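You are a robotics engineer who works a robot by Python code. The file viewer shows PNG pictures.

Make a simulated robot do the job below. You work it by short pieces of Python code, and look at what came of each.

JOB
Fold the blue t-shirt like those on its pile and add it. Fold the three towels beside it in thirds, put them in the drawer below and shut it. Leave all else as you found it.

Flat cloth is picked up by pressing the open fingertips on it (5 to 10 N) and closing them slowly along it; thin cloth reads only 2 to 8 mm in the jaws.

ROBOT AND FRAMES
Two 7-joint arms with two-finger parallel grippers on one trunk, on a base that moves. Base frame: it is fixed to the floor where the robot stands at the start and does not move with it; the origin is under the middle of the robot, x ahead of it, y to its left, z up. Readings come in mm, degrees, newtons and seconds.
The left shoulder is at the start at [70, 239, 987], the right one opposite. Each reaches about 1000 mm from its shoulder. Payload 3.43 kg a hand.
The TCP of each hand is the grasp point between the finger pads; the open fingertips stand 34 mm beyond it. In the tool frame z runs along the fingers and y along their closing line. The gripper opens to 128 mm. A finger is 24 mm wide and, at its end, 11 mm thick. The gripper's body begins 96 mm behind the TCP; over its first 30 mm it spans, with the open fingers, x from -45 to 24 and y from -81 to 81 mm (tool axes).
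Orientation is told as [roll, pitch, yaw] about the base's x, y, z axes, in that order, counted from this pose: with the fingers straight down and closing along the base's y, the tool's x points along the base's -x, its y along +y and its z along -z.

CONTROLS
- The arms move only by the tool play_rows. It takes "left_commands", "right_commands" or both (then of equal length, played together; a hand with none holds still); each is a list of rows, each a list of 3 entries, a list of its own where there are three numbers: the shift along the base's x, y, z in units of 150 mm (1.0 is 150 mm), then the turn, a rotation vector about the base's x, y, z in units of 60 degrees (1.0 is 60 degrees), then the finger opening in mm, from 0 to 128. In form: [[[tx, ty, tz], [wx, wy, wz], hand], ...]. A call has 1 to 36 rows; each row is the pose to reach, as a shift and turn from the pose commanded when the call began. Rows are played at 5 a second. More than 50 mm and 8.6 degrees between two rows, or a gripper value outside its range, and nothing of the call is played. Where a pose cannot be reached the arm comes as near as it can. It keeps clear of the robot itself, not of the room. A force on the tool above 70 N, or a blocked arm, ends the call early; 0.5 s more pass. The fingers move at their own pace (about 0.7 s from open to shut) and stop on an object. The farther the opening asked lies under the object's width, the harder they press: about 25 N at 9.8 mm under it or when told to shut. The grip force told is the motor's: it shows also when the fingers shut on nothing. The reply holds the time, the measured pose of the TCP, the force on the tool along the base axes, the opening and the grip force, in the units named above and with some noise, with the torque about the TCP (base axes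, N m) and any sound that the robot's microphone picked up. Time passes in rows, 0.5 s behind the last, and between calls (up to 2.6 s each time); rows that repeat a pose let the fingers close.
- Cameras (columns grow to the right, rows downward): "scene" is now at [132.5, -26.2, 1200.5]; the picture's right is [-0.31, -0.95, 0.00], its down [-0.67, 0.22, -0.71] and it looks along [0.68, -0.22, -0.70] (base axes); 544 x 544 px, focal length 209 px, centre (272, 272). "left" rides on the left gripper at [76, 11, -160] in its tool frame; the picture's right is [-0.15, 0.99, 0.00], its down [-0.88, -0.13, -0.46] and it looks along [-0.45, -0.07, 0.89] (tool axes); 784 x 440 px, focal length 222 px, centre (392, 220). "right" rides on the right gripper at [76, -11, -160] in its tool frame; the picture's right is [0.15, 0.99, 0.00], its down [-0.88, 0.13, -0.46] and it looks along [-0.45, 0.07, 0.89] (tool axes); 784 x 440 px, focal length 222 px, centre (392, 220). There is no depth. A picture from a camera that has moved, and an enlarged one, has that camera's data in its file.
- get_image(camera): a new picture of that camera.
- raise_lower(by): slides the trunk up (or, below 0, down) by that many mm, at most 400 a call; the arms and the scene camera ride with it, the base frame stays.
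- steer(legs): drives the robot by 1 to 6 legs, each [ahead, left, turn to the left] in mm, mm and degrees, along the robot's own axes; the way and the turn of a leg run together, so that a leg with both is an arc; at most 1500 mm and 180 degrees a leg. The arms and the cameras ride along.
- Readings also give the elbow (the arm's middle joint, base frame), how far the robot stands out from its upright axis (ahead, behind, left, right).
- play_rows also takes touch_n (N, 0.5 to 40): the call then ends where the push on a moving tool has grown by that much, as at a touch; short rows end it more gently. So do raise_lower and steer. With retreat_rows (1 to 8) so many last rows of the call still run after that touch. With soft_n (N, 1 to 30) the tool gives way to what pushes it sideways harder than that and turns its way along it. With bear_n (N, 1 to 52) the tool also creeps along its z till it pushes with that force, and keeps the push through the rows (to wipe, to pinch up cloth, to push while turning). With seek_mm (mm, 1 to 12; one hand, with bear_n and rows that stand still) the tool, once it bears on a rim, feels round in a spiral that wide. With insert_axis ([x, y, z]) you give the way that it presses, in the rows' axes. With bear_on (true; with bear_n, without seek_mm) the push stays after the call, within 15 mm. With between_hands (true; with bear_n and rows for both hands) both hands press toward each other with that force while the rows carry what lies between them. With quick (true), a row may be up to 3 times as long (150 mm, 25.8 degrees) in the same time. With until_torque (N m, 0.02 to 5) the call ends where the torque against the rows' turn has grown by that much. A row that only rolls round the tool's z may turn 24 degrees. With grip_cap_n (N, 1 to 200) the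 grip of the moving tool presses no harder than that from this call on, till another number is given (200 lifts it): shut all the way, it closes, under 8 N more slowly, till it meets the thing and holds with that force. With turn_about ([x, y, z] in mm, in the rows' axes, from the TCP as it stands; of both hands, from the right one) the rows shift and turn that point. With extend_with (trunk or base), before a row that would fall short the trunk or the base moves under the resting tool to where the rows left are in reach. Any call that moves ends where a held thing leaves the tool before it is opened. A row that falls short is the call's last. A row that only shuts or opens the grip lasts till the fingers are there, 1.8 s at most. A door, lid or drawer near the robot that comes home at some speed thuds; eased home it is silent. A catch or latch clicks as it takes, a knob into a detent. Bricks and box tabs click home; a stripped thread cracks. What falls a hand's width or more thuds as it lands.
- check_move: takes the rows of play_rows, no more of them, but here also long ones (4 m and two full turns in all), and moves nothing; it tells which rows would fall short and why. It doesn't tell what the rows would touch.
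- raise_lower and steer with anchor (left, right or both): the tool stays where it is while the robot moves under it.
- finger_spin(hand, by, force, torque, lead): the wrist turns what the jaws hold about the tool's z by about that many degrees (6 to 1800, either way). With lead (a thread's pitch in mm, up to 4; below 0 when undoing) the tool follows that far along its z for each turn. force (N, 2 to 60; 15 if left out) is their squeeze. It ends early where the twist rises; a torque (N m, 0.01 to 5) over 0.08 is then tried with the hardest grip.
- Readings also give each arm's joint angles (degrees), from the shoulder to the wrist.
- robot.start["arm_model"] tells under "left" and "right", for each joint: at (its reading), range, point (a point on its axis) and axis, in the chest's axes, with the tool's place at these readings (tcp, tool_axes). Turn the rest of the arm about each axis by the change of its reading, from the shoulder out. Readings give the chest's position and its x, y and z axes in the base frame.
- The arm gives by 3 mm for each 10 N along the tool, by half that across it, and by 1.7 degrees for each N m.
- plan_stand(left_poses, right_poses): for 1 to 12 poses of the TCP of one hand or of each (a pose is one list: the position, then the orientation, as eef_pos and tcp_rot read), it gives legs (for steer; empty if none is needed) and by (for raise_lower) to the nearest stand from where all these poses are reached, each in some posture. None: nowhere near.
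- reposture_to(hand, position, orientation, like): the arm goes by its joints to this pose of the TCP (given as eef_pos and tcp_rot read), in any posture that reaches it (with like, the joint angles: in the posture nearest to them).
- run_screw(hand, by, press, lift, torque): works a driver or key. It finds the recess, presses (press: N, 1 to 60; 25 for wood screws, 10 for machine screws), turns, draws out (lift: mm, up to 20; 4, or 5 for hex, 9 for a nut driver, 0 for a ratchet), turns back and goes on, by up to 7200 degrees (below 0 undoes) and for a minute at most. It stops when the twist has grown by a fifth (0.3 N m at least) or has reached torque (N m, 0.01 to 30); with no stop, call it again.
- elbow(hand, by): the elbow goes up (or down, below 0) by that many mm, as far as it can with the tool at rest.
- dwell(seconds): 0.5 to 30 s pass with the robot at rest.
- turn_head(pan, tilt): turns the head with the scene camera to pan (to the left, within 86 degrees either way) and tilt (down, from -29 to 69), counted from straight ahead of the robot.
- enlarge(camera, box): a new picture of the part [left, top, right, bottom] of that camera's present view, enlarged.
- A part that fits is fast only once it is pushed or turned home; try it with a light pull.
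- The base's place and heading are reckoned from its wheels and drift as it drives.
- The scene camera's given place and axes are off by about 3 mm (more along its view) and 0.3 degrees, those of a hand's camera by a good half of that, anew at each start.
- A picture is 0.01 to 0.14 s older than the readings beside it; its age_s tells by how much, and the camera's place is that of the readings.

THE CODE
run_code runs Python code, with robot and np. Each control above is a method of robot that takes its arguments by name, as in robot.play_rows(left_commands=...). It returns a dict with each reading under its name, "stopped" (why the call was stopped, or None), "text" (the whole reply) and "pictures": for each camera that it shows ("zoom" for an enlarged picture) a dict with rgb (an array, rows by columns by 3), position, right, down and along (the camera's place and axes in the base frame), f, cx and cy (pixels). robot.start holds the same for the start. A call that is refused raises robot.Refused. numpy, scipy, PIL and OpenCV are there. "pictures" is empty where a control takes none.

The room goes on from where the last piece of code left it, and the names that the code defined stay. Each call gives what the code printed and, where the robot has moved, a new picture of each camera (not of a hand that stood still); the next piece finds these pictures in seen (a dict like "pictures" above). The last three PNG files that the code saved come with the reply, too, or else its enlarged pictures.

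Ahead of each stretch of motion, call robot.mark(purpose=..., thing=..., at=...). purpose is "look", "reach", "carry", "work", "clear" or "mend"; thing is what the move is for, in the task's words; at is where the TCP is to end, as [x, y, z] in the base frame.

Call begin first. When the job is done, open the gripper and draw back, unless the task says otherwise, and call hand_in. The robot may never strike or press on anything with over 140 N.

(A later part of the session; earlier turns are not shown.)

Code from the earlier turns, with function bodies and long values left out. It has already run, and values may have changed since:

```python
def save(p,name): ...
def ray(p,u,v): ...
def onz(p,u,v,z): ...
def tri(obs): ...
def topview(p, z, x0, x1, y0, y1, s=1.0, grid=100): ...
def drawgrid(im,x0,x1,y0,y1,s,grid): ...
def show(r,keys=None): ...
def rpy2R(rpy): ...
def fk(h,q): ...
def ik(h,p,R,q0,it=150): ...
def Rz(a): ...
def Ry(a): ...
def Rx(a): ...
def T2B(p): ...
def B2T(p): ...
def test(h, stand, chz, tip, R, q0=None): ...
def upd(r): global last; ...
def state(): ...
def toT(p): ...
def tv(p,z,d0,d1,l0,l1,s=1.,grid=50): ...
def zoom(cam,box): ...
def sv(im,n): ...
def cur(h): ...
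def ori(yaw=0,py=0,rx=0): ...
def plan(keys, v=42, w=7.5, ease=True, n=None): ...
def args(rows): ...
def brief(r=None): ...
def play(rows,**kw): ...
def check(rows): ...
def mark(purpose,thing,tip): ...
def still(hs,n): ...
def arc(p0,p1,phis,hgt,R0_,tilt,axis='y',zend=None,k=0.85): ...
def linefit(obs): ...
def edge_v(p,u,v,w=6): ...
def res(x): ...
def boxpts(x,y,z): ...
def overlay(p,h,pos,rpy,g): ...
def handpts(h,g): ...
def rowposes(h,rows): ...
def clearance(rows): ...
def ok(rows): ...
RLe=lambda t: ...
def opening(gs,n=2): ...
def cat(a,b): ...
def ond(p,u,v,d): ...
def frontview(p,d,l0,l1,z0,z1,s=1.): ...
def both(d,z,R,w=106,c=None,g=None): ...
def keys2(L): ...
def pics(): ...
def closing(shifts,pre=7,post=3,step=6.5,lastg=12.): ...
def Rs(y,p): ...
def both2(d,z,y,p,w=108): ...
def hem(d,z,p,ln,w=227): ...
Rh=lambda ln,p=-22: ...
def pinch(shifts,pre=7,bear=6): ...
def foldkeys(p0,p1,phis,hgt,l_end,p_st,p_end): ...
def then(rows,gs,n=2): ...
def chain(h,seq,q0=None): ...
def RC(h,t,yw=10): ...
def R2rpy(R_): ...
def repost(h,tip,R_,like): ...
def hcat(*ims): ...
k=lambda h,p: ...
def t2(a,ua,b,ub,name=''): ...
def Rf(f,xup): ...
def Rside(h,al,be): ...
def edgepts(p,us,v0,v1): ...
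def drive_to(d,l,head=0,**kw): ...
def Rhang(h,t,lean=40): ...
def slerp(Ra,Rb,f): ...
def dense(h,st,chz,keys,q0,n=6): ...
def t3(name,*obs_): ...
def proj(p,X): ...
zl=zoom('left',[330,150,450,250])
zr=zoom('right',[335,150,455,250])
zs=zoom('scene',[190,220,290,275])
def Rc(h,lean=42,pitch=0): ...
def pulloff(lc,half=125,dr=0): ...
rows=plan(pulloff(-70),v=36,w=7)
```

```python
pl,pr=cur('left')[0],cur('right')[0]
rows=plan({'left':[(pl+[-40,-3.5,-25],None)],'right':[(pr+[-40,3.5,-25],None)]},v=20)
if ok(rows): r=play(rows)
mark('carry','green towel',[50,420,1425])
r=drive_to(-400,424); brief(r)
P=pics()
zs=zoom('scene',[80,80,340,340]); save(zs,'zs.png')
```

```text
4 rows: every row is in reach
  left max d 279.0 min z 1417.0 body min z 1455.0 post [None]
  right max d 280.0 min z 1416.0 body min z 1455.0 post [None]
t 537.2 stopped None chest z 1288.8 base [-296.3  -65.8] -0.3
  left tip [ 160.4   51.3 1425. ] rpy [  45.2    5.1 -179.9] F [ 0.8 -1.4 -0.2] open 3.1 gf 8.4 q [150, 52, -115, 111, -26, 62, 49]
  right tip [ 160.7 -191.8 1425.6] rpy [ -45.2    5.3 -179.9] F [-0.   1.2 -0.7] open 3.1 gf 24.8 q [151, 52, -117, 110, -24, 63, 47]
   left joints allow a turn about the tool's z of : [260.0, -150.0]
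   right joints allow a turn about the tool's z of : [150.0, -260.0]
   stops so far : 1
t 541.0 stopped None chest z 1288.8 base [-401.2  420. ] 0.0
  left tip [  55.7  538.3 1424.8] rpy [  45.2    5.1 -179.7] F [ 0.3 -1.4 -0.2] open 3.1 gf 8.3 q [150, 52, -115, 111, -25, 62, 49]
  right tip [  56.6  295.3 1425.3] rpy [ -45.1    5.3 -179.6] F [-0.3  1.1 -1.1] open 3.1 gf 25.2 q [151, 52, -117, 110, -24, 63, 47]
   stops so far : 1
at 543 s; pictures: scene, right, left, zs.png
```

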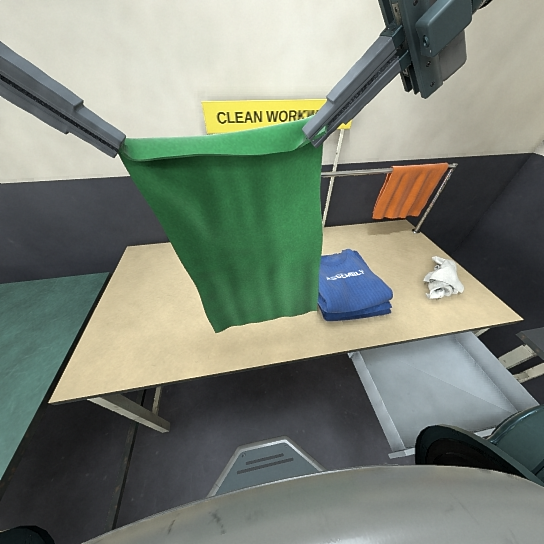

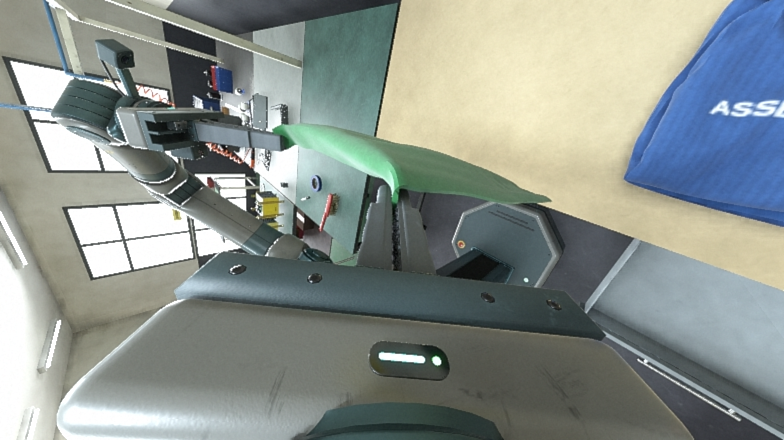

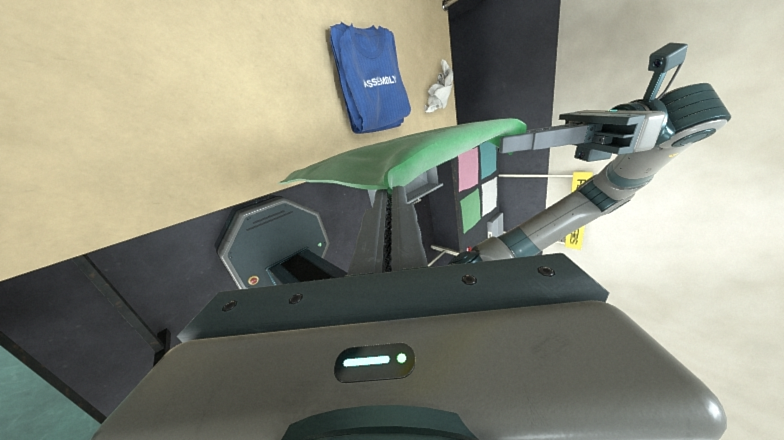

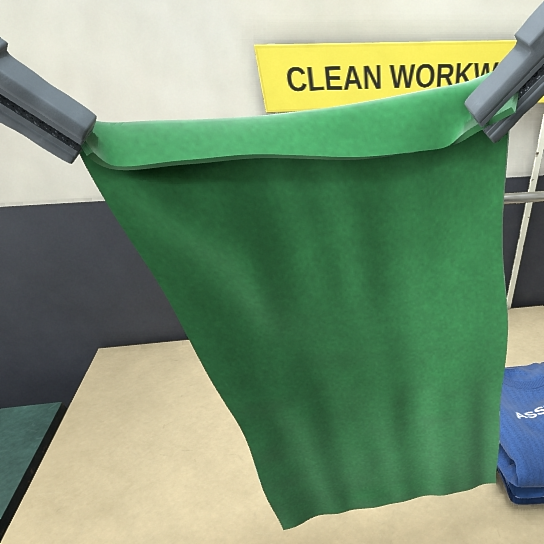

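```python
bl=t3('bottom L',(zs,284,529),(P['left'],281,181)); br=t3('bottom R',(zs,495,484),(P['right'],551,201))
print(np.linalg.norm(bl-br), np.linalg.norm(bl-cur('left')[0]), np.linalg.norm(br-cur('right')[0]))
print('hem lip',ond(zs,300,157,35),ond(zs,300,113,65))
print('edge',[onz(toT(P['scene']),u,v,800.5).round() for u,v in ((50,401),(521,319))])
```

```text
bottom L [ 45.4 502.3 979.5] [5.9 5.9]
bottom R [  45.5  221.6 1004.1] [0.6 0.6]
281.7728152794382 446.87590167770423 427.77666076874016
hem lip [  35.   415.4 1417.8] [  65.   412.4 1434.5]
edge [array([   8., 1017.,  800.]), array([   3., -620.,  800.])]
at 543 s; pictures: none, as the robot has not moved
```

```python
P=pics(); zs=zoom('scene',[80,90,360,370]); save(zs,'zs.png'); save(P['left'],'l.png'); save(P['right'],'r.png')
```

```text
at 543 s; pictures: zs.png, l.png, r.png
```

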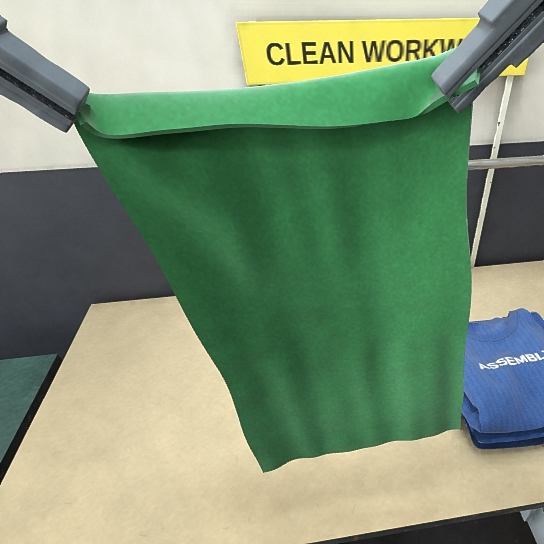

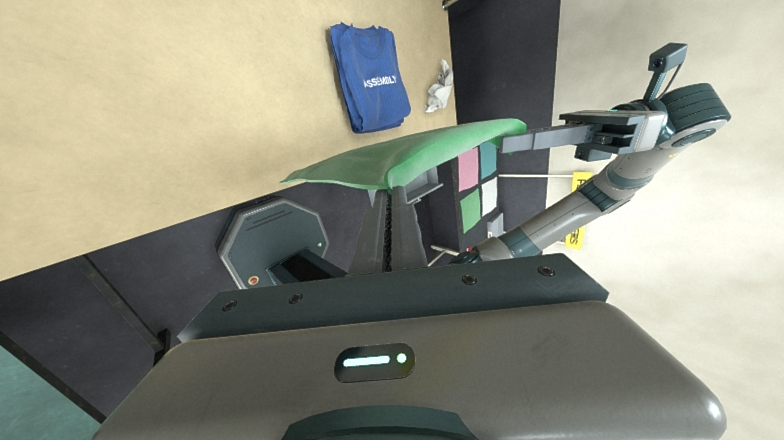

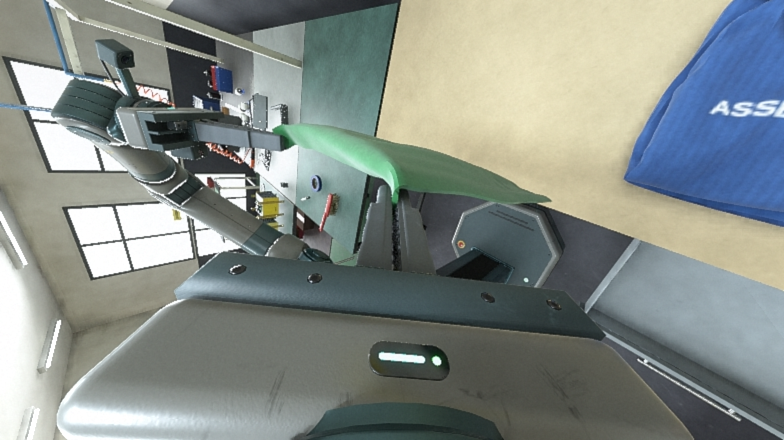

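```python
lc=417.; hw=121.5
def hold2(d,z,lean=45,pitch=-5,hw_=None,lc_=None):
    w=hw_ or hw; c=lc if lc_ is None else lc_
    return {'left':([d,c+w,z],Rc('left',lean,pitch)),'right':([d,c-w,z],Rc('right',lean,pitch))}
def seq(*ks): return {h:[k[h] for k in ks] for h in ks[0]}
# the whole lay-down, checked only
rows=plan(seq(hold2(30,1280),hold2(180,1110),hold2(335,965),hold2(260,885,42,0),hold2(190,818,40,0)),v=44)
print(ok(rows))
mark('work','green towel',[30,lc,1285])
rows=plan(seq(hold2(28,1290)),v=18)
if ok(rows): r=play(rows)
r=upd(robot.dwell(seconds=2))
P=pics(); zs=zoom('scene',[120,140,380,400]); save(zs,'zs.png')
```

```text
20 rows: every row is in reach
  left max d 420.0 min z 811.0 body min z 865.0 post [np.float64(494.0)]
  right max d 420.0 min z 811.0 body min z 865.0 post [np.float64(193.0)]
True
10 rows: every row is in reach
  left max d 140.0 min z 1281.0 body min z 1321.0 post [None]
  right max d 142.0 min z 1281.0 body min z 1320.0 post [None]
t 545.2 stopped None chest z 1289.4 base [-401.2  420. ] 0.0
  left tip [  28.   537.8 1290.4] rpy [  45.2    5.1 -179.7] F [ 0.3 -1.4 -0.1] open 3.1 gf 8.4 q [145, 59, -122, 130, -37, 47, 51]
  right tip [  28.3  294.6 1290.3] rpy [-45.2   5.3 179.9] F [-0.1  1.6 -0.6] open 3.1 gf 24.9 q [144, 61, -121, 129, -38, 48, 51]
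   left joints allow a turn about the tool's z of : [240.0, -140.0]
   right joints allow a turn about the tool's z of : [140.0, -240.0]
   stops so far : 1
at 548 s; pictures: scene, right, left, zs.png
```

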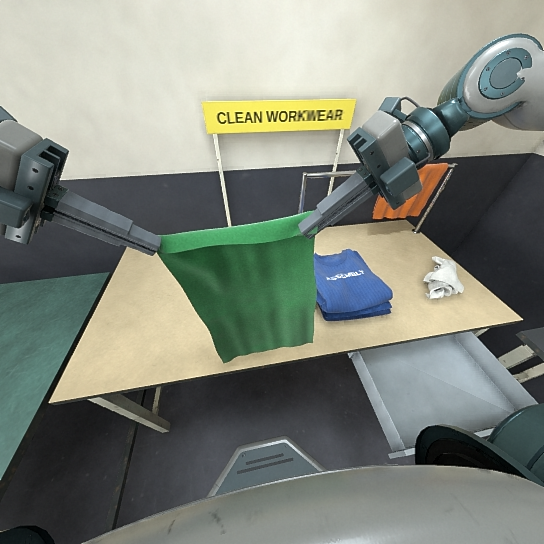

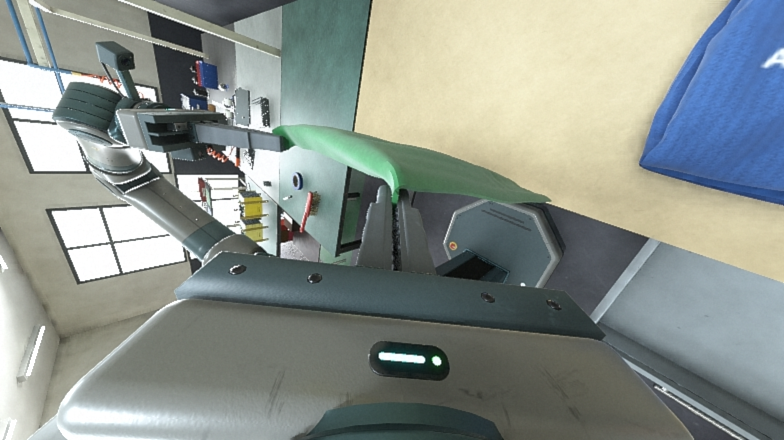

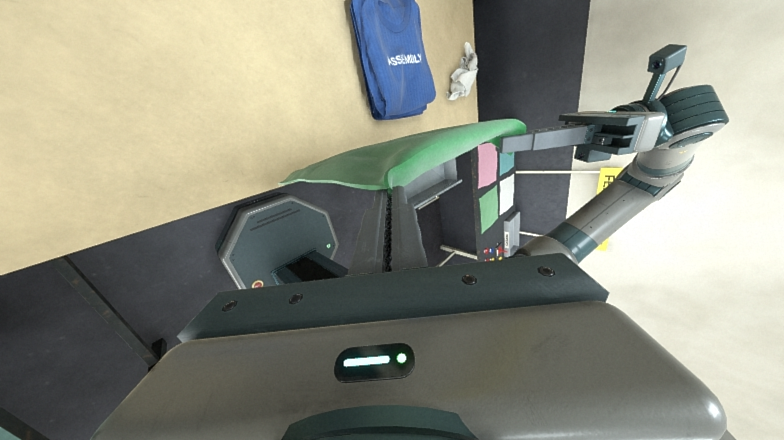

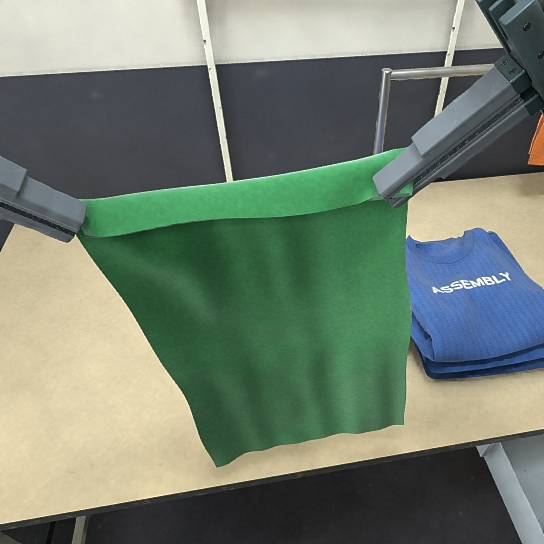

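```python
zl=zoom('left',[250,100,450,230]); zr=zoom('right',[370,110,570,240]); save(zl,'zl.png'); save(zr,'zr.png')
bl=t3('bottom L',(zs,217,467),(P['left'],280,184)); br=t3('bottom R',(zs,403,424),(P['right'],551,202))
print(np.linalg.norm(bl-br), np.linalg.norm(bl-cur('left')[0]), np.linalg.norm(br-cur('right')[0]))
sv(frontview(zs,28,180,620,800,1340,1.5),'front.png')
```

```text
bottom L [ 13.1 505.2 847.2] [2.4 2.4]
bottom R [ 15.6 222.  873.3] [2.5 2.5]
284.42150794754355 444.54455498202657 423.366244321287
at 548 s; pictures: zl.png, zr.png
```

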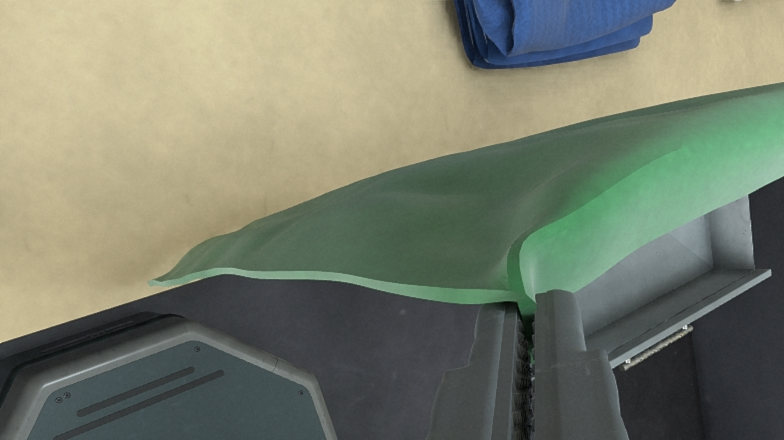

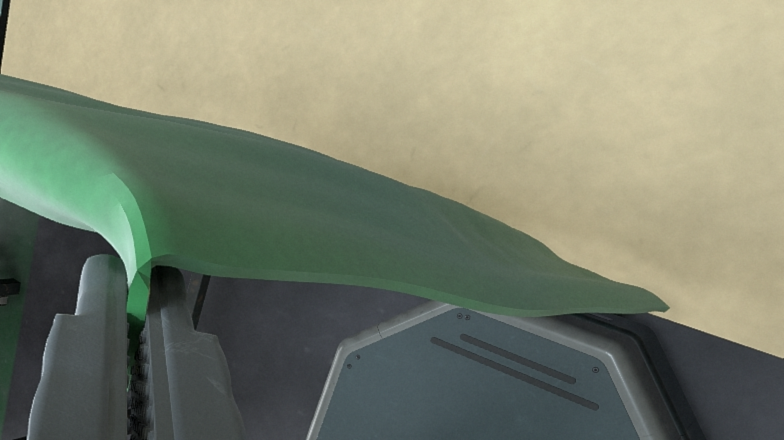

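```python
def hold3(d,z,dzr=0,ddr=0,lean=45,pitch=-5):
    k=hold2(d,z,lean,pitch); k['right']=(np.array(k['right'][0])+[ddr,0,dzr],k['right'][1]); return k
hw=120.5
rows=plan(seq(hold3(34,1272,-26)),v=10)
if ok(rows):
    r=play(rows)
    r=upd(robot.dwell(seconds=1.0))
    P=pics(); zs=zoom('scene',[120,140,380,400])
    sv(frontview(zs,25,180,620,780,1340,1.2),'front.png')
```

```text
6 rows: every row is in reach
  left max d 121.0 min z 1263.0 body min z 1303.0 post [None]
  right max d 121.0 min z 1237.0 body min z 1276.0 post [None]
t 549.7 stopped None chest z 1289.1 base [-401.2  420. ] 0.0
  left tip [  34.1  537.3 1271.6] rpy [  44.8    4.6 -179.9] F [ 0.2 -1.5 -0.1] open 3.1 gf 8.2 q [143, 59, -123, 130, -38, 45, 50]
  right tip [  33.6  296.8 1245.9] rpy [ -44.7    4.7 -180. ] F [-0.1  0.9 -0.5] open 3.1 gf 25.0 q [140, 60, -123, 132, -43, 44, 50]
   left joints allow a turn about the tool's z of : [240.0, -140.0]
   right joints allow a turn about the tool's z of : [140.0, -240.0]
   stops so far : 1
at 551 s; pictures: scene, right, left
```

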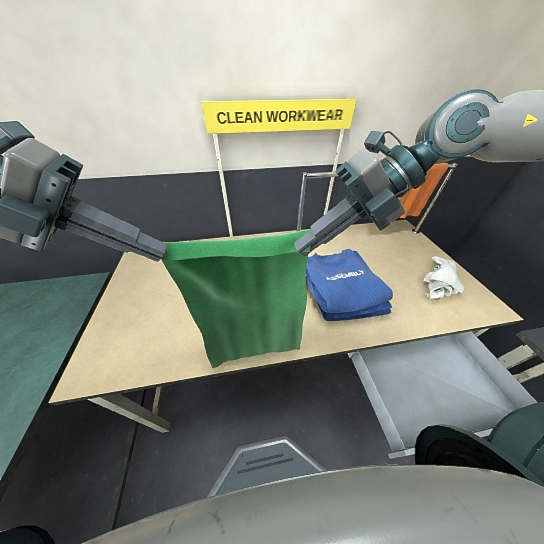

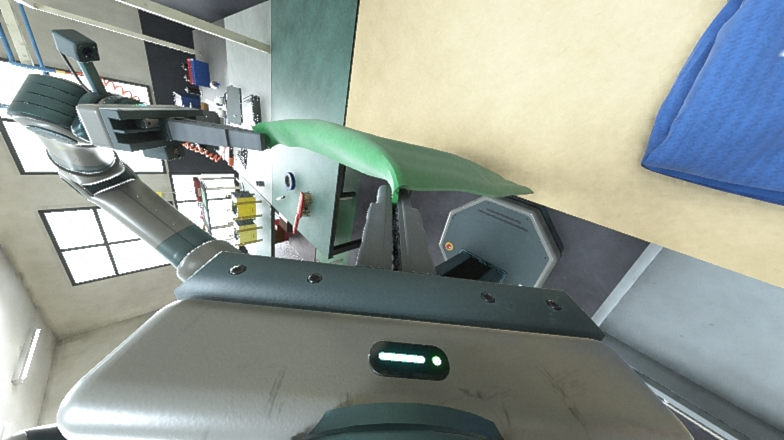

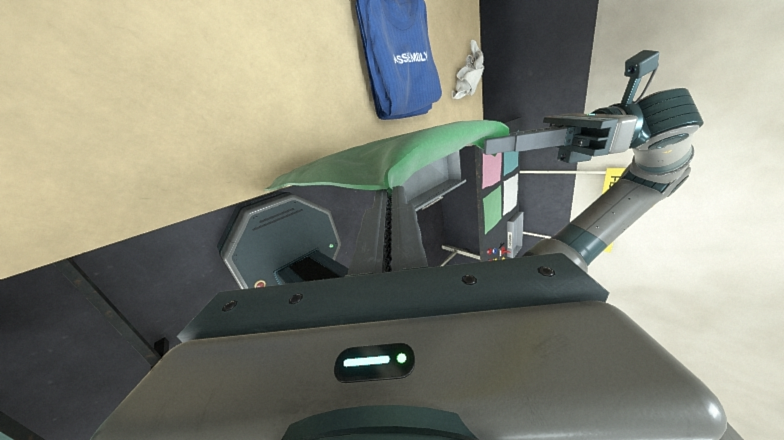

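```python
zs=zoom('scene',[190,300,330,400]); zl=zoom('left',[240,150,340,210]); zr=zoom('right',[470,160,570,220])
save(zs,'zs.png'); save(zl,'zl.png'); save(zr,'zr.png')
bl=t3('bottom L',(P['scene'],213,367),(P['left'],267,189)); br=t3('bottom R',(P['scene'],300,349),(P['right'],534,191))
```

```text
bottom L [ 14.3 540.7 830. ] [2.8 2.8]
bottom R [ 25.7 258.4 821.9] [0.4 0.4]
at 551 s; pictures: zs.png, zl.png, zr.png
```

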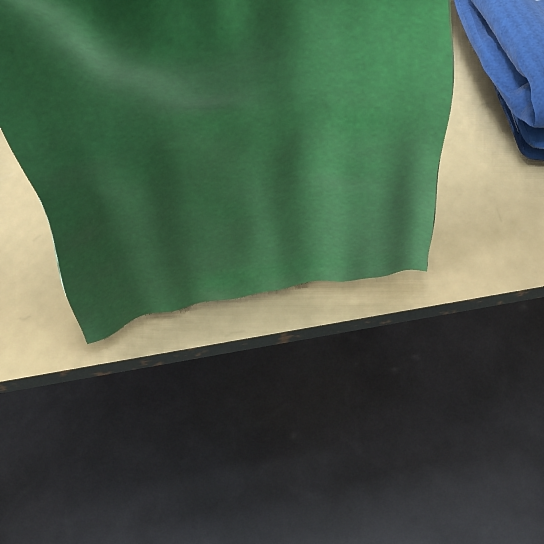

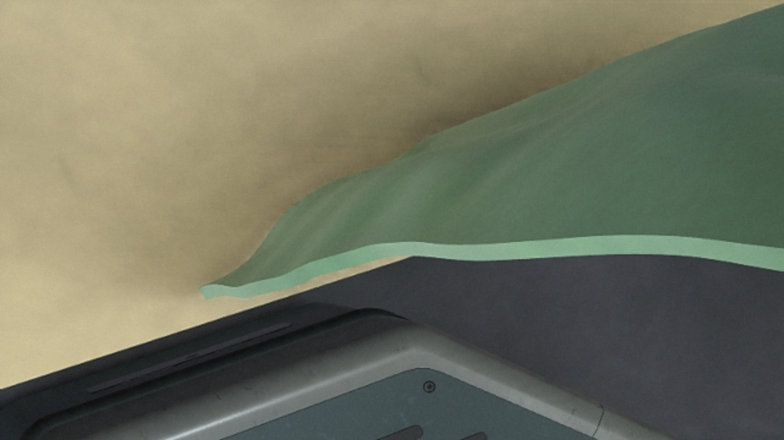

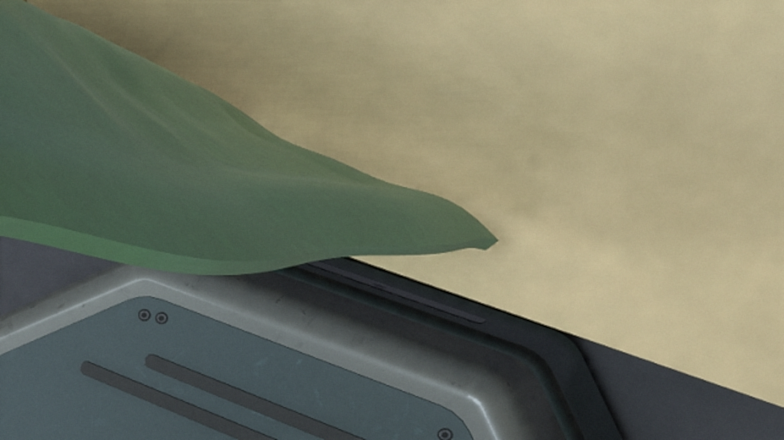

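```python
rows=plan(seq(hold3(46,1254,-24),hold3(72,1228,-23),hold3(180,1112,-22),hold3(325,962,-22)),v=24)
if ok(rows): r=play(rows)
P=pics(); zs=zoom('scene',[170,230,350,390]); save(zs,'zs.png')
sv(tv(zs,803,-20,420,200,620,2),'top.png')
```

```text
20 rows: every row is in reach
  left max d 412.0 min z 953.0 body min z 993.0 post [np.float64(497.0)]
  right max d 412.0 min z 931.0 body min z 970.0 post [np.float64(201.0)]
t 555.6 stopped None chest z 1288.9 base [-401.2  420. ] 0.0
  left tip [324.7 537.4 961.9] rpy [ 45.    4.9 179.9] F [ 0.  -1.8  0.2] open 3.1 gf 8.5 q [90, 36, -114, 74, -35, 46, 6]
  right tip [324.2 296.2 939.5] rpy [ -45.1    5.2 -179.9] F [-0.3  1.1  0. ] open 3.1 gf 24.6 q [87, 37, -112, 73, -36, 45, 4]
   left joints allow a turn about the tool's z of : [190.0, -190.0]
   right joints allow a turn about the tool's z of : [190.0, -190.0]
   stops so far : 1
Traceback (most recent call last):
  File "code173", line 4, in <module>
    sv(tv(zs,803,-20,420,200,620,2),'top.png')
       ~~^^^^^^^^^^^^^^^^^^^^^^^^^^
  File "code11", line 7, in tv
    def tv(p,z,d0,d1,l0,l1,s=1.,grid=50): return topview(toT(p),z,d0,d1,l0,l1,s,grid)
                                                 ~~~~~~~^^^^^^^^^^^^^^^^^^^^^^^^^^^^^
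  File "code4", line 9, in topview
    uv[beh]=-10
    ~~^^^^^
IndexError: boolean index did not match indexed array along axis 0; size of axis is 2 but size of corresponding boolean axis is 880
at 556 s; pictures: scene, right, left, zs.png
```

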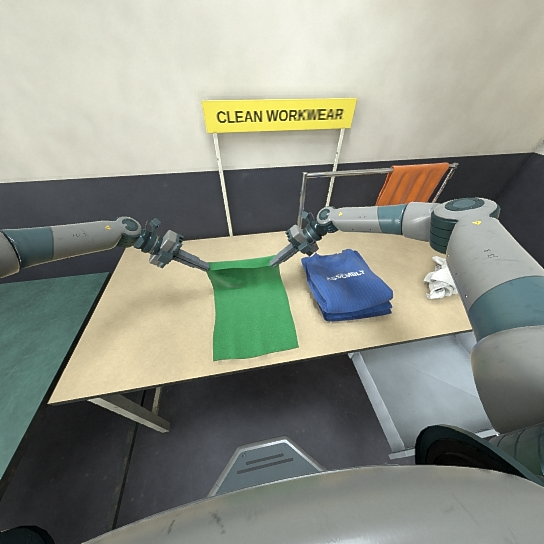

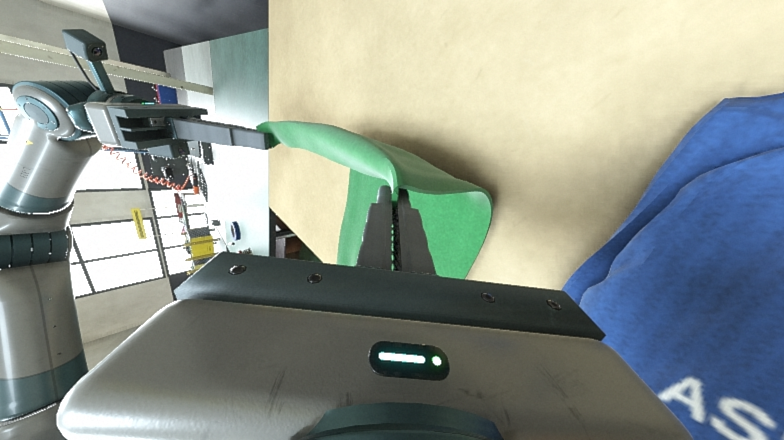

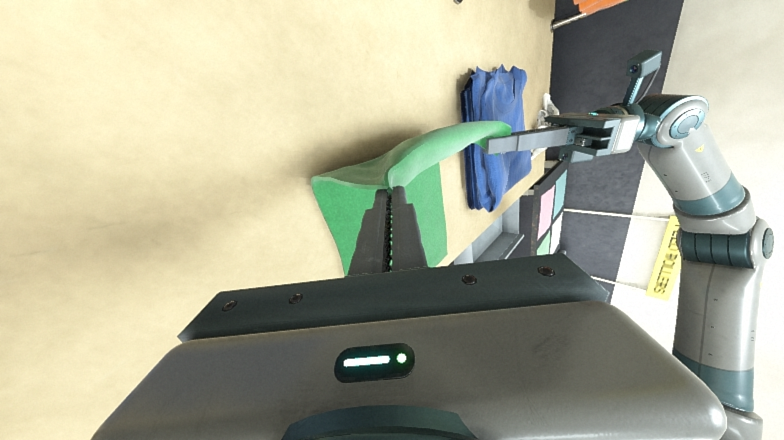

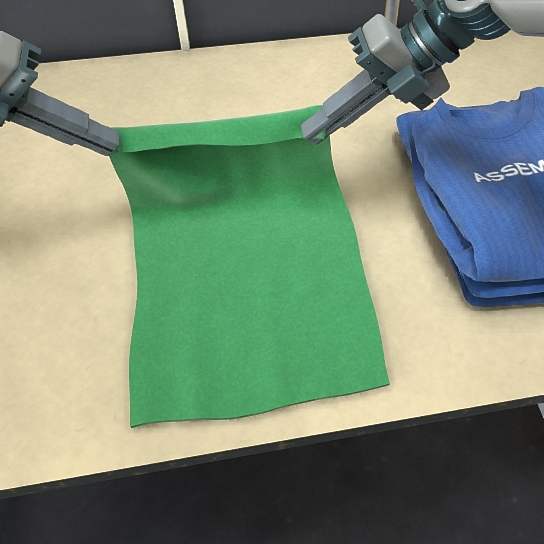

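```python
projT=proj
def proj(p,X):
    v=np.array(X,float)-np.array(p['position']); zc=v@np.array(p['along'])
    return np.stack([p['cx']+p['f']*(v@np.array(p['right']))/zc,p['cy']+p['f']*(v@np.array(p['down']))/zc],-1)
sv(tv(zs,803,-20,420,200,620,2),'top.png')
```

```text
at 556 s; pictures: top.png
```

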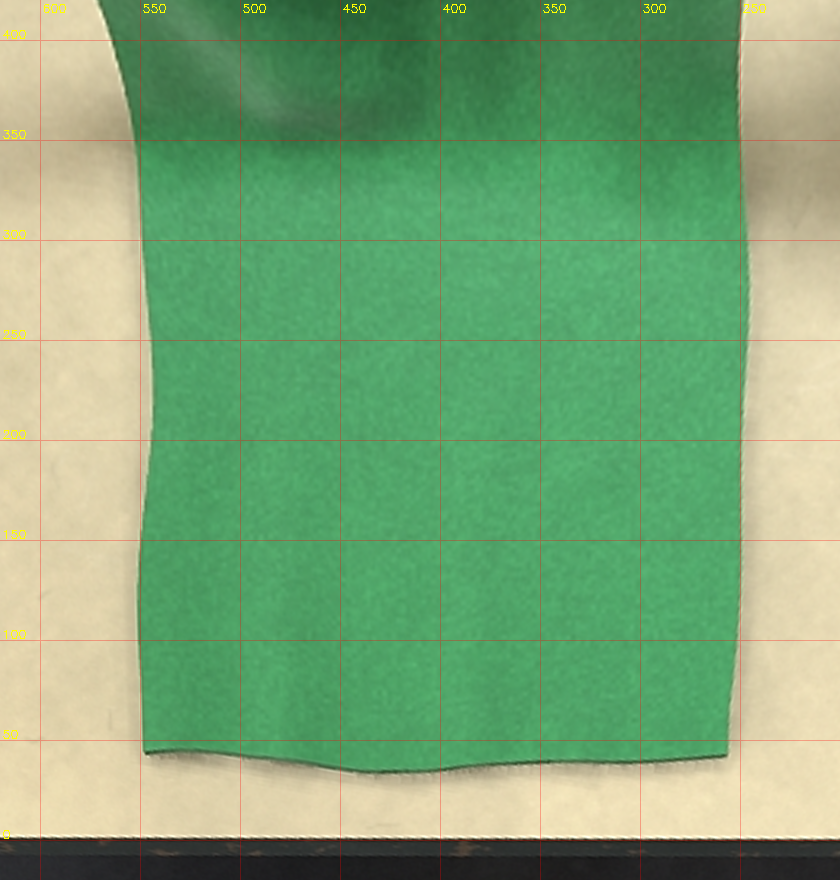

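```python
rows=plan(seq(hold3(308,935,-18,4),hold3(270,880,-10,12,42,-2),hold3(236,834,0,20,38,0)),v=22)
if ok(rows): r=play(rows)
P=pics(); zs=zoom('scene',[170,230,350,390]); save(zs,'zs.png')
sv(tv(zs,803,-20,420,200,620,2),'top.png')
```

```text
9 rows: every row is in reach
  left max d 406.0 min z 827.0 body min z 887.0 post [np.float64(500.0)]
  right max d 407.0 min z 827.0 body min z 887.0 post [np.float64(206.0)]
t 557.9 stopped None chest z 1290.0 base [-401.2  420. ] 0.0
  left tip [236.  537.8 834.4] rpy [ 38.    0.2 179.9] F [ 0.4 -1.3  0.4] open 3.1 gf 8.4 q [87, 36, -125, 85, -41, 32, 12]
  right tip [256.4 296.9 834.4] rpy [ -38.    -0.1 -179.7] F [ 0.3  0.9 -0.5] open 3.1 gf 24.7 q [85, 35, -121, 79, -41, 37, 10]
   left joints allow a turn about the tool's z of : [200.0, -190.0]
   right joints allow a turn about the tool's z of : [190.0, -200.0]
   stops so far : 1
at 558 s; pictures: scene, right, left, zs.png, top.png
```

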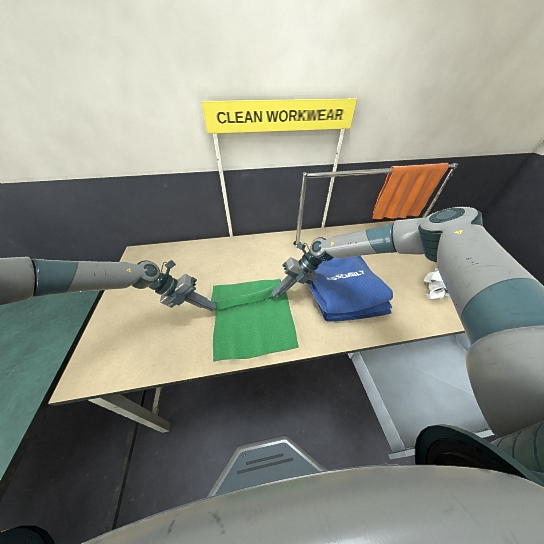

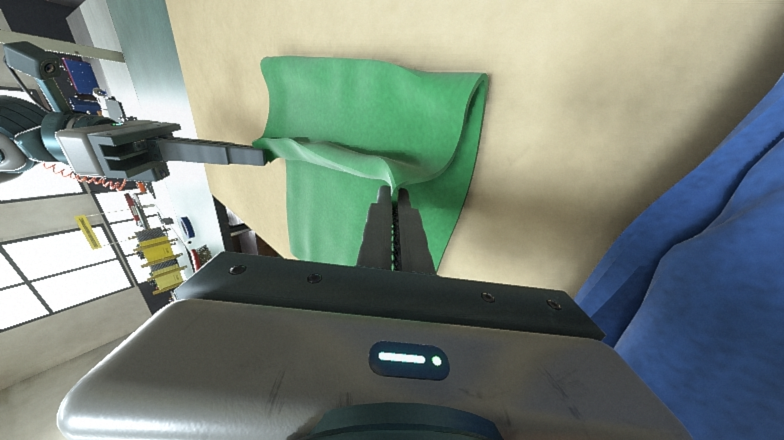

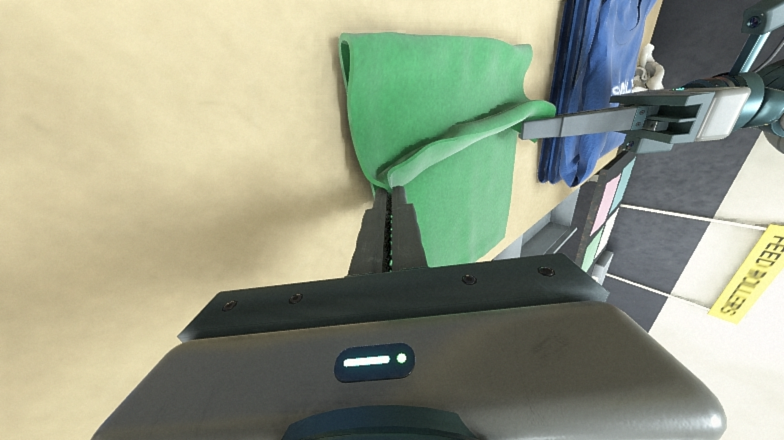

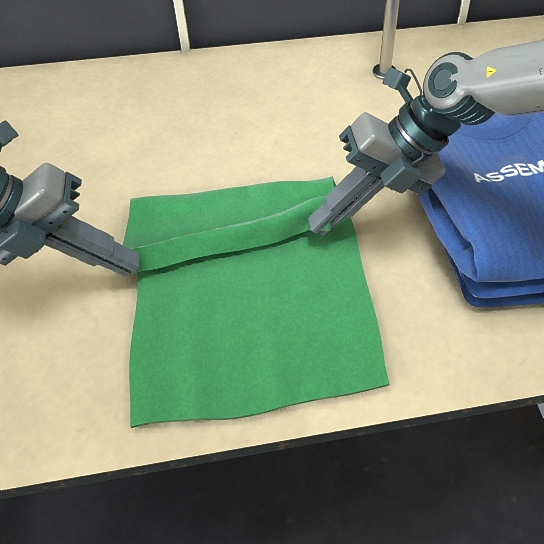

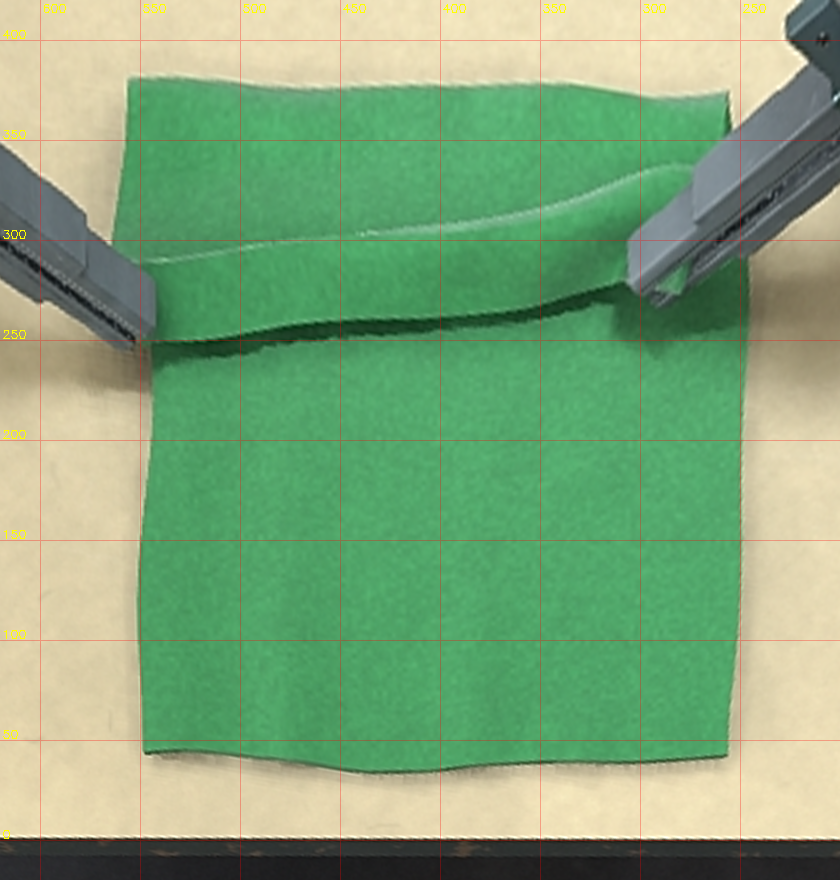

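```python
rows=plan(seq(hold3(222,827,0,19,38,0)),v=8)
rows=then(rows,24,2)
if ok(rows):
    r=play(rows)
    mark('clear','green towel',[200,580,880])
    pl,pr=cur('left')[0],cur('right')[0]
    rows=plan({'left':[(pl+[-4,24,16],None,24),(pl+[-20,40,55],None,28)],'right':[(pr+[-4,-32,22],None,24),(pr+[-30,-42,62],None,28)]},v=22)
    if ok(rows): r=play(rows)
P=pics(); zs=zoom('scene',[170,230,350,390]); save(zs,'zs.png')
sv(tv(zs,803,-20,420,200,620,2),'top.png')
```

```text
6 rows: every row is in reach
  left max d 331.0 min z 813.0 body min z 880.0 post [np.float64(552.0)]
  right max d 352.0 min z 813.0 body min z 880.0 post [np.float64(261.0)]
t 559.4 stopped None chest z 1290.0 base [-401.2  420. ] 0.0
  left tip [222.1 537.  826.5] rpy [ 37.9  -0.5 179.9] F [ 0.6 -1.5  0.1] open 24.2 gf 0.1 q [86, 36, -126, 86, -42, 30, 13]
  right tip [240.7 295.8 827. ] rpy [-38.    0.2 179.9] F [ 0.4  1.1 -0.8] open 24.2 gf 0.0 q [85, 36, -122, 83, -42, 33, 12]
   left_mean force : [0.33, -1.17, 0.09]
   right_mean force : [0.66, 0.91, -0.56]
   left joints allow a turn about the tool's z of : [200.0, -190.0]
   right joints allow a turn about the tool's z of : [190.0, -200.0]
   stops so far : 1
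6 rows: every row is in reach
  left max d 322.0 min z 815.0 body min z 882.0 post [np.float64(557.0)]
  right max d 338.0 min z 817.0 body min z 884.0 post [np.float64(273.0)]
t 561.1 stopped None chest z 1290.0 base [-401.2  420. ] 0.0
  left tip [202.3 577.2 881.6] rpy [ 37.9   0.  179.9] F [ 0.3 -1.2  0.2] open 26.9 gf 0.0 q [94, 44, -128, 95, -44, 32, 15]
  right tip [211.  253.5 888.2] rpy [-38.    0.2 179.8] F [-0.1  0.8 -1.1] open 26.9 gf 0.0 q [93, 45, -125, 94, -45, 35, 16]
   left joints allow a turn about the tool's z of : [200.0, -180.0]
   right joints allow a turn about the tool's z of : [180.0, -200.0]
   stops so far : 1
at 561 s; pictures: scene, right, left, zs.png, top.png
```

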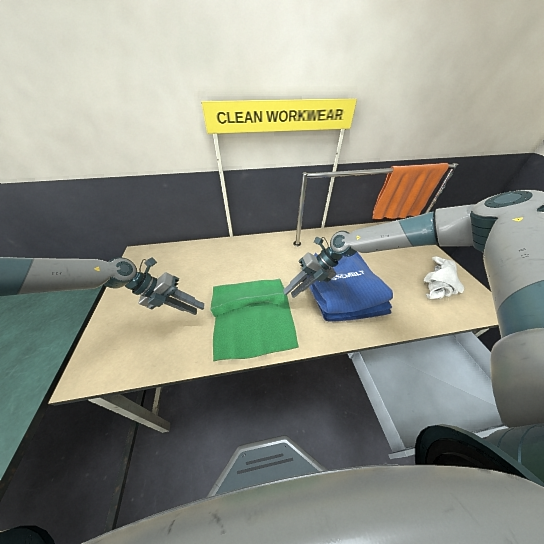

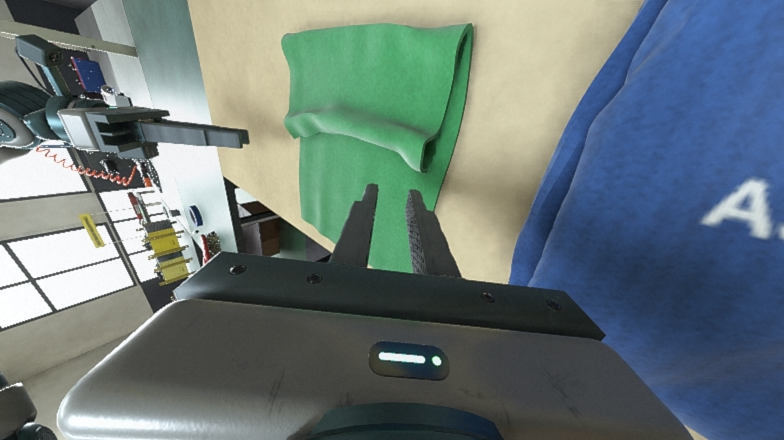

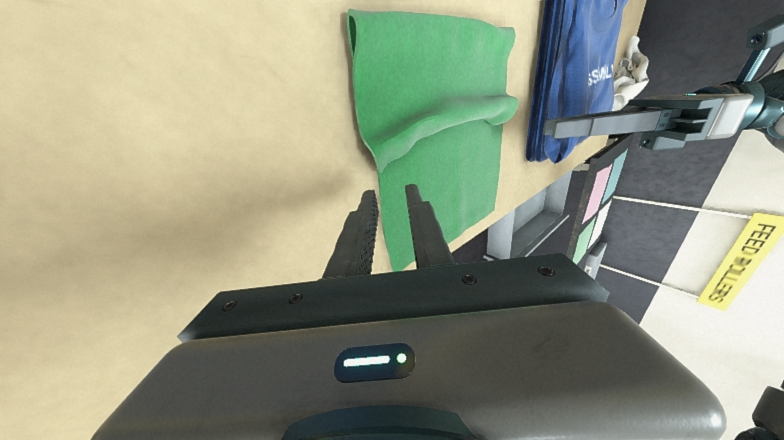

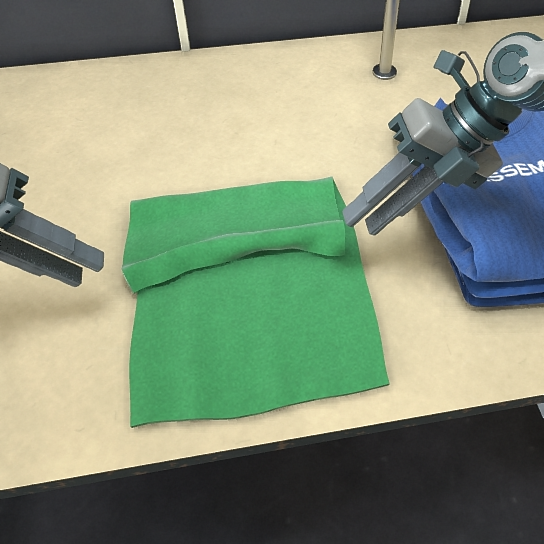

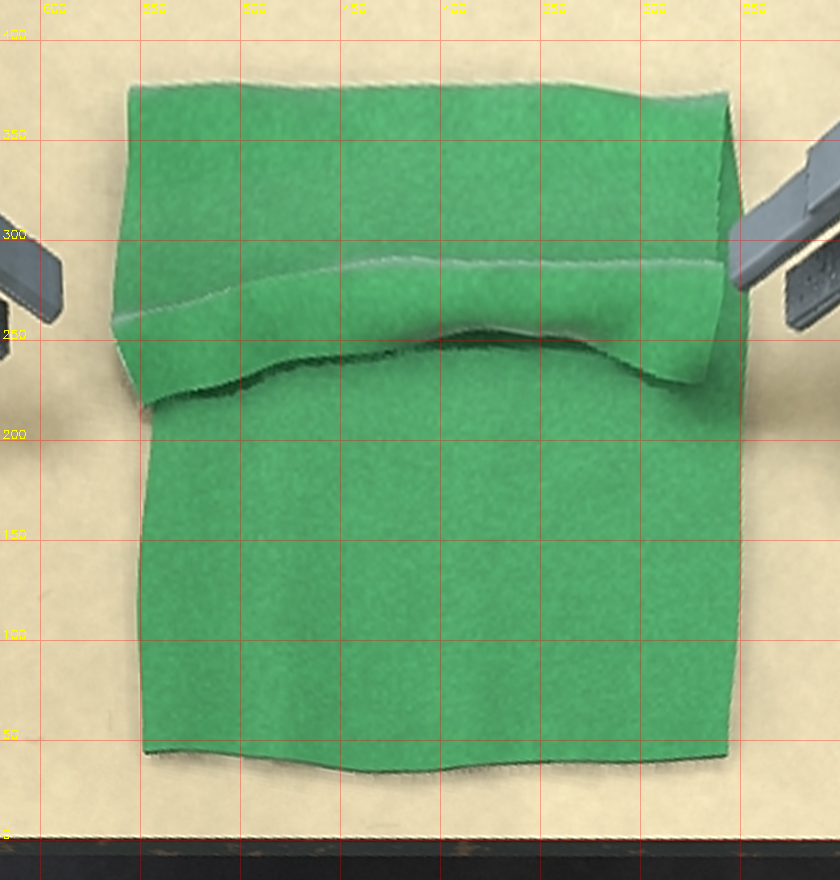

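```python
zl=zoom('left',[320,0,560,200]); zr=zoom('right',[260,10,500,200]); save(zl,'zl.png'); save(zr,'zr.png')
z2=zoom('scene',[200,265,310,325]); save(z2,'z2.png')
```

```text
at 561 s; pictures: zl.png, zr.png, z2.png
```

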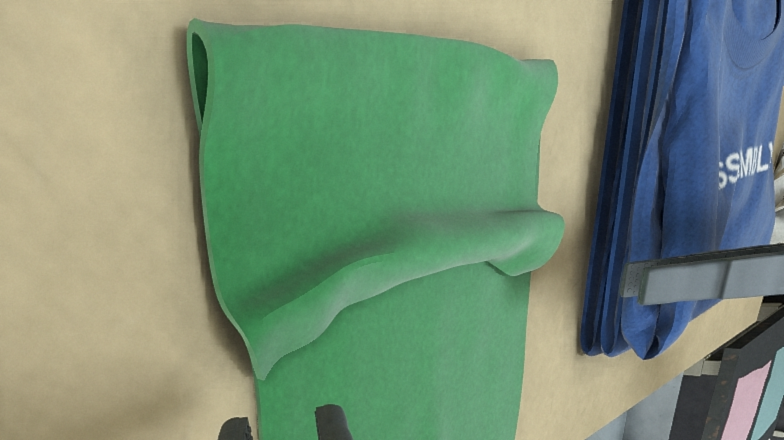

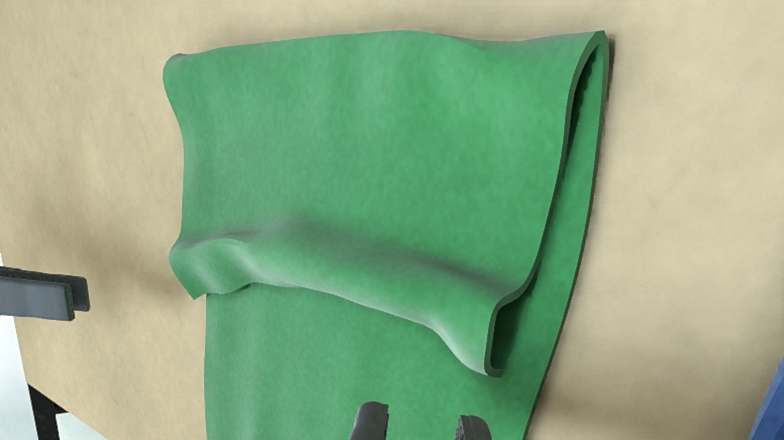

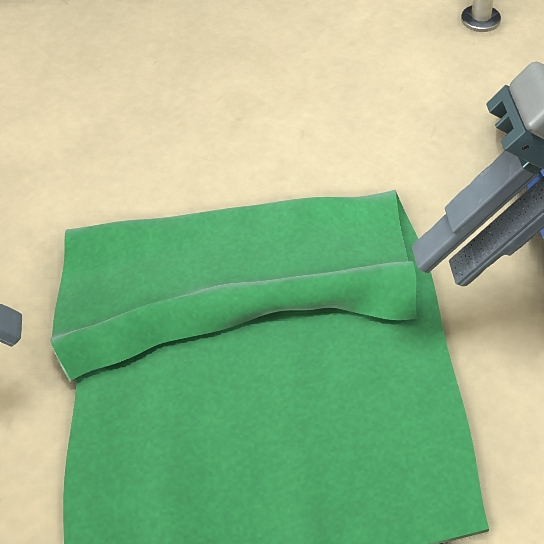

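```python
t3('L corner',(z2,72,378),(zl,262,378),(zr,194,298)); t3('L corner hh',(zl,262,378),(zr,194,298))
t3('L apex',(z2,53,340),(zl,251,330),(zr,170,255)); 
t3('R corner',(z2,415,318),(zr,499,375),(zl,512,275)); t3('R corner hh',(zr,499,375),(zl,512,275))
t3('R apex',(z2,412,263),(zr,494,310),(zl,562,220))
t3('L crease',(z2,66,231),(zl,192,22),(zr,166,62)); t3('R crease',(z2,395,191),(zr,602,33),(zl,555,62))
for uv in ((499,375),(490,362),(490,335),(497,305),(520,293),(535,265),(560,180)):
    q=toT(zr); ray=q['along']+q['right']*(uv[0]-q['cx'])/q['f']+q['down']*(uv[1]-q['cy'])/q['f']; print(uv,(q['position']+ray*(265-q['position'][1])/ray[1]).round())
```

```text
L corner [210.  542.5 814.5] [2.2 1.4 1.9]
L corner hh [209.6 540.5 813.7] [0.5 0.5]
L apex [239.1 553.6 827. ] [3.8 2.7 3. ]
R corner [222.9 269.2 805.2] [3.9 1.8 3.6]
R corner hh [220.9 268.7 802.5] [1.4 1.4]
R apex [258.  263.6 836.7] [3.2 2.8 1.7]
L crease [358.2 549.9 821. ] [1.3 1.  1.3]
R crease [359.5 254.6 816. ] [5.  4.2 2.9]
(499, 375) [224. 265. 809.]
(490, 362) [232. 265. 822.]
(490, 335) [246. 265. 827.]
(497, 305) [259. 265. 827.]
(520, 293) [265. 265. 806.]
(535, 265) [278. 265. 797.]
(560, 180) [315. 265. 791.]
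at 561 s; pictures: none, as the robot has not moved
```

```python
mark('mend','green towel',[236,530,826])
rows=plan({'left':[([228,580,845],Rc('left',48,0),30),([235,562,826],Rc('left',50,0),30),([235,531,825.5],None,30)],
           'right':[([234,245,850],Rc('right',48,0),30),([241,257,827.5],Rc('right',50,0),30),([241,286,827],None,30)]},v=16)
if ok(rows): r=play(rows)
zl=zoom('left',[320,100,480,260]); zr=zoom('right',[310,100,470,260]); save(zl,'zl.png'); save(zr,'zr.png')
z2=zoom('scene',[200,265,310,325]); save(z2,'z2.png')
```

```text
9 rows: every row is in reach
  left max d 333.0 min z 806.0 body min z 847.0 post [np.float64(540.0)]
  right max d 339.0 min z 807.0 body min z 848.0 post [np.float64(270.0)]
t 563.6 stopped None chest z 1288.7 base [-401.2  420. ] 0.0
  left tip [234.6 531.6 825.2] rpy [  50.    -0.3 -179.6] F [ 0.4 -0.6  0.2] open 30.0 gf 0.1 q [75, 40, -112, 79, -31, 37, -4]
  right tip [240.3 286.8 827.6] rpy [ -49.8    0.3 -179.9] F [ 0.1  0.5 -0.6] open 30.0 gf 0.1 q [75, 41, -111, 77, -32, 40, -5]
   left joints allow a turn about the tool's z of : [190.0, -210.0]
   right joints allow a turn about the tool's z of : [210.0, -180.0]
   stops so far : 1
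at 564 s; pictures: scene, right, left, zl.png, zr.png, z2.png
```

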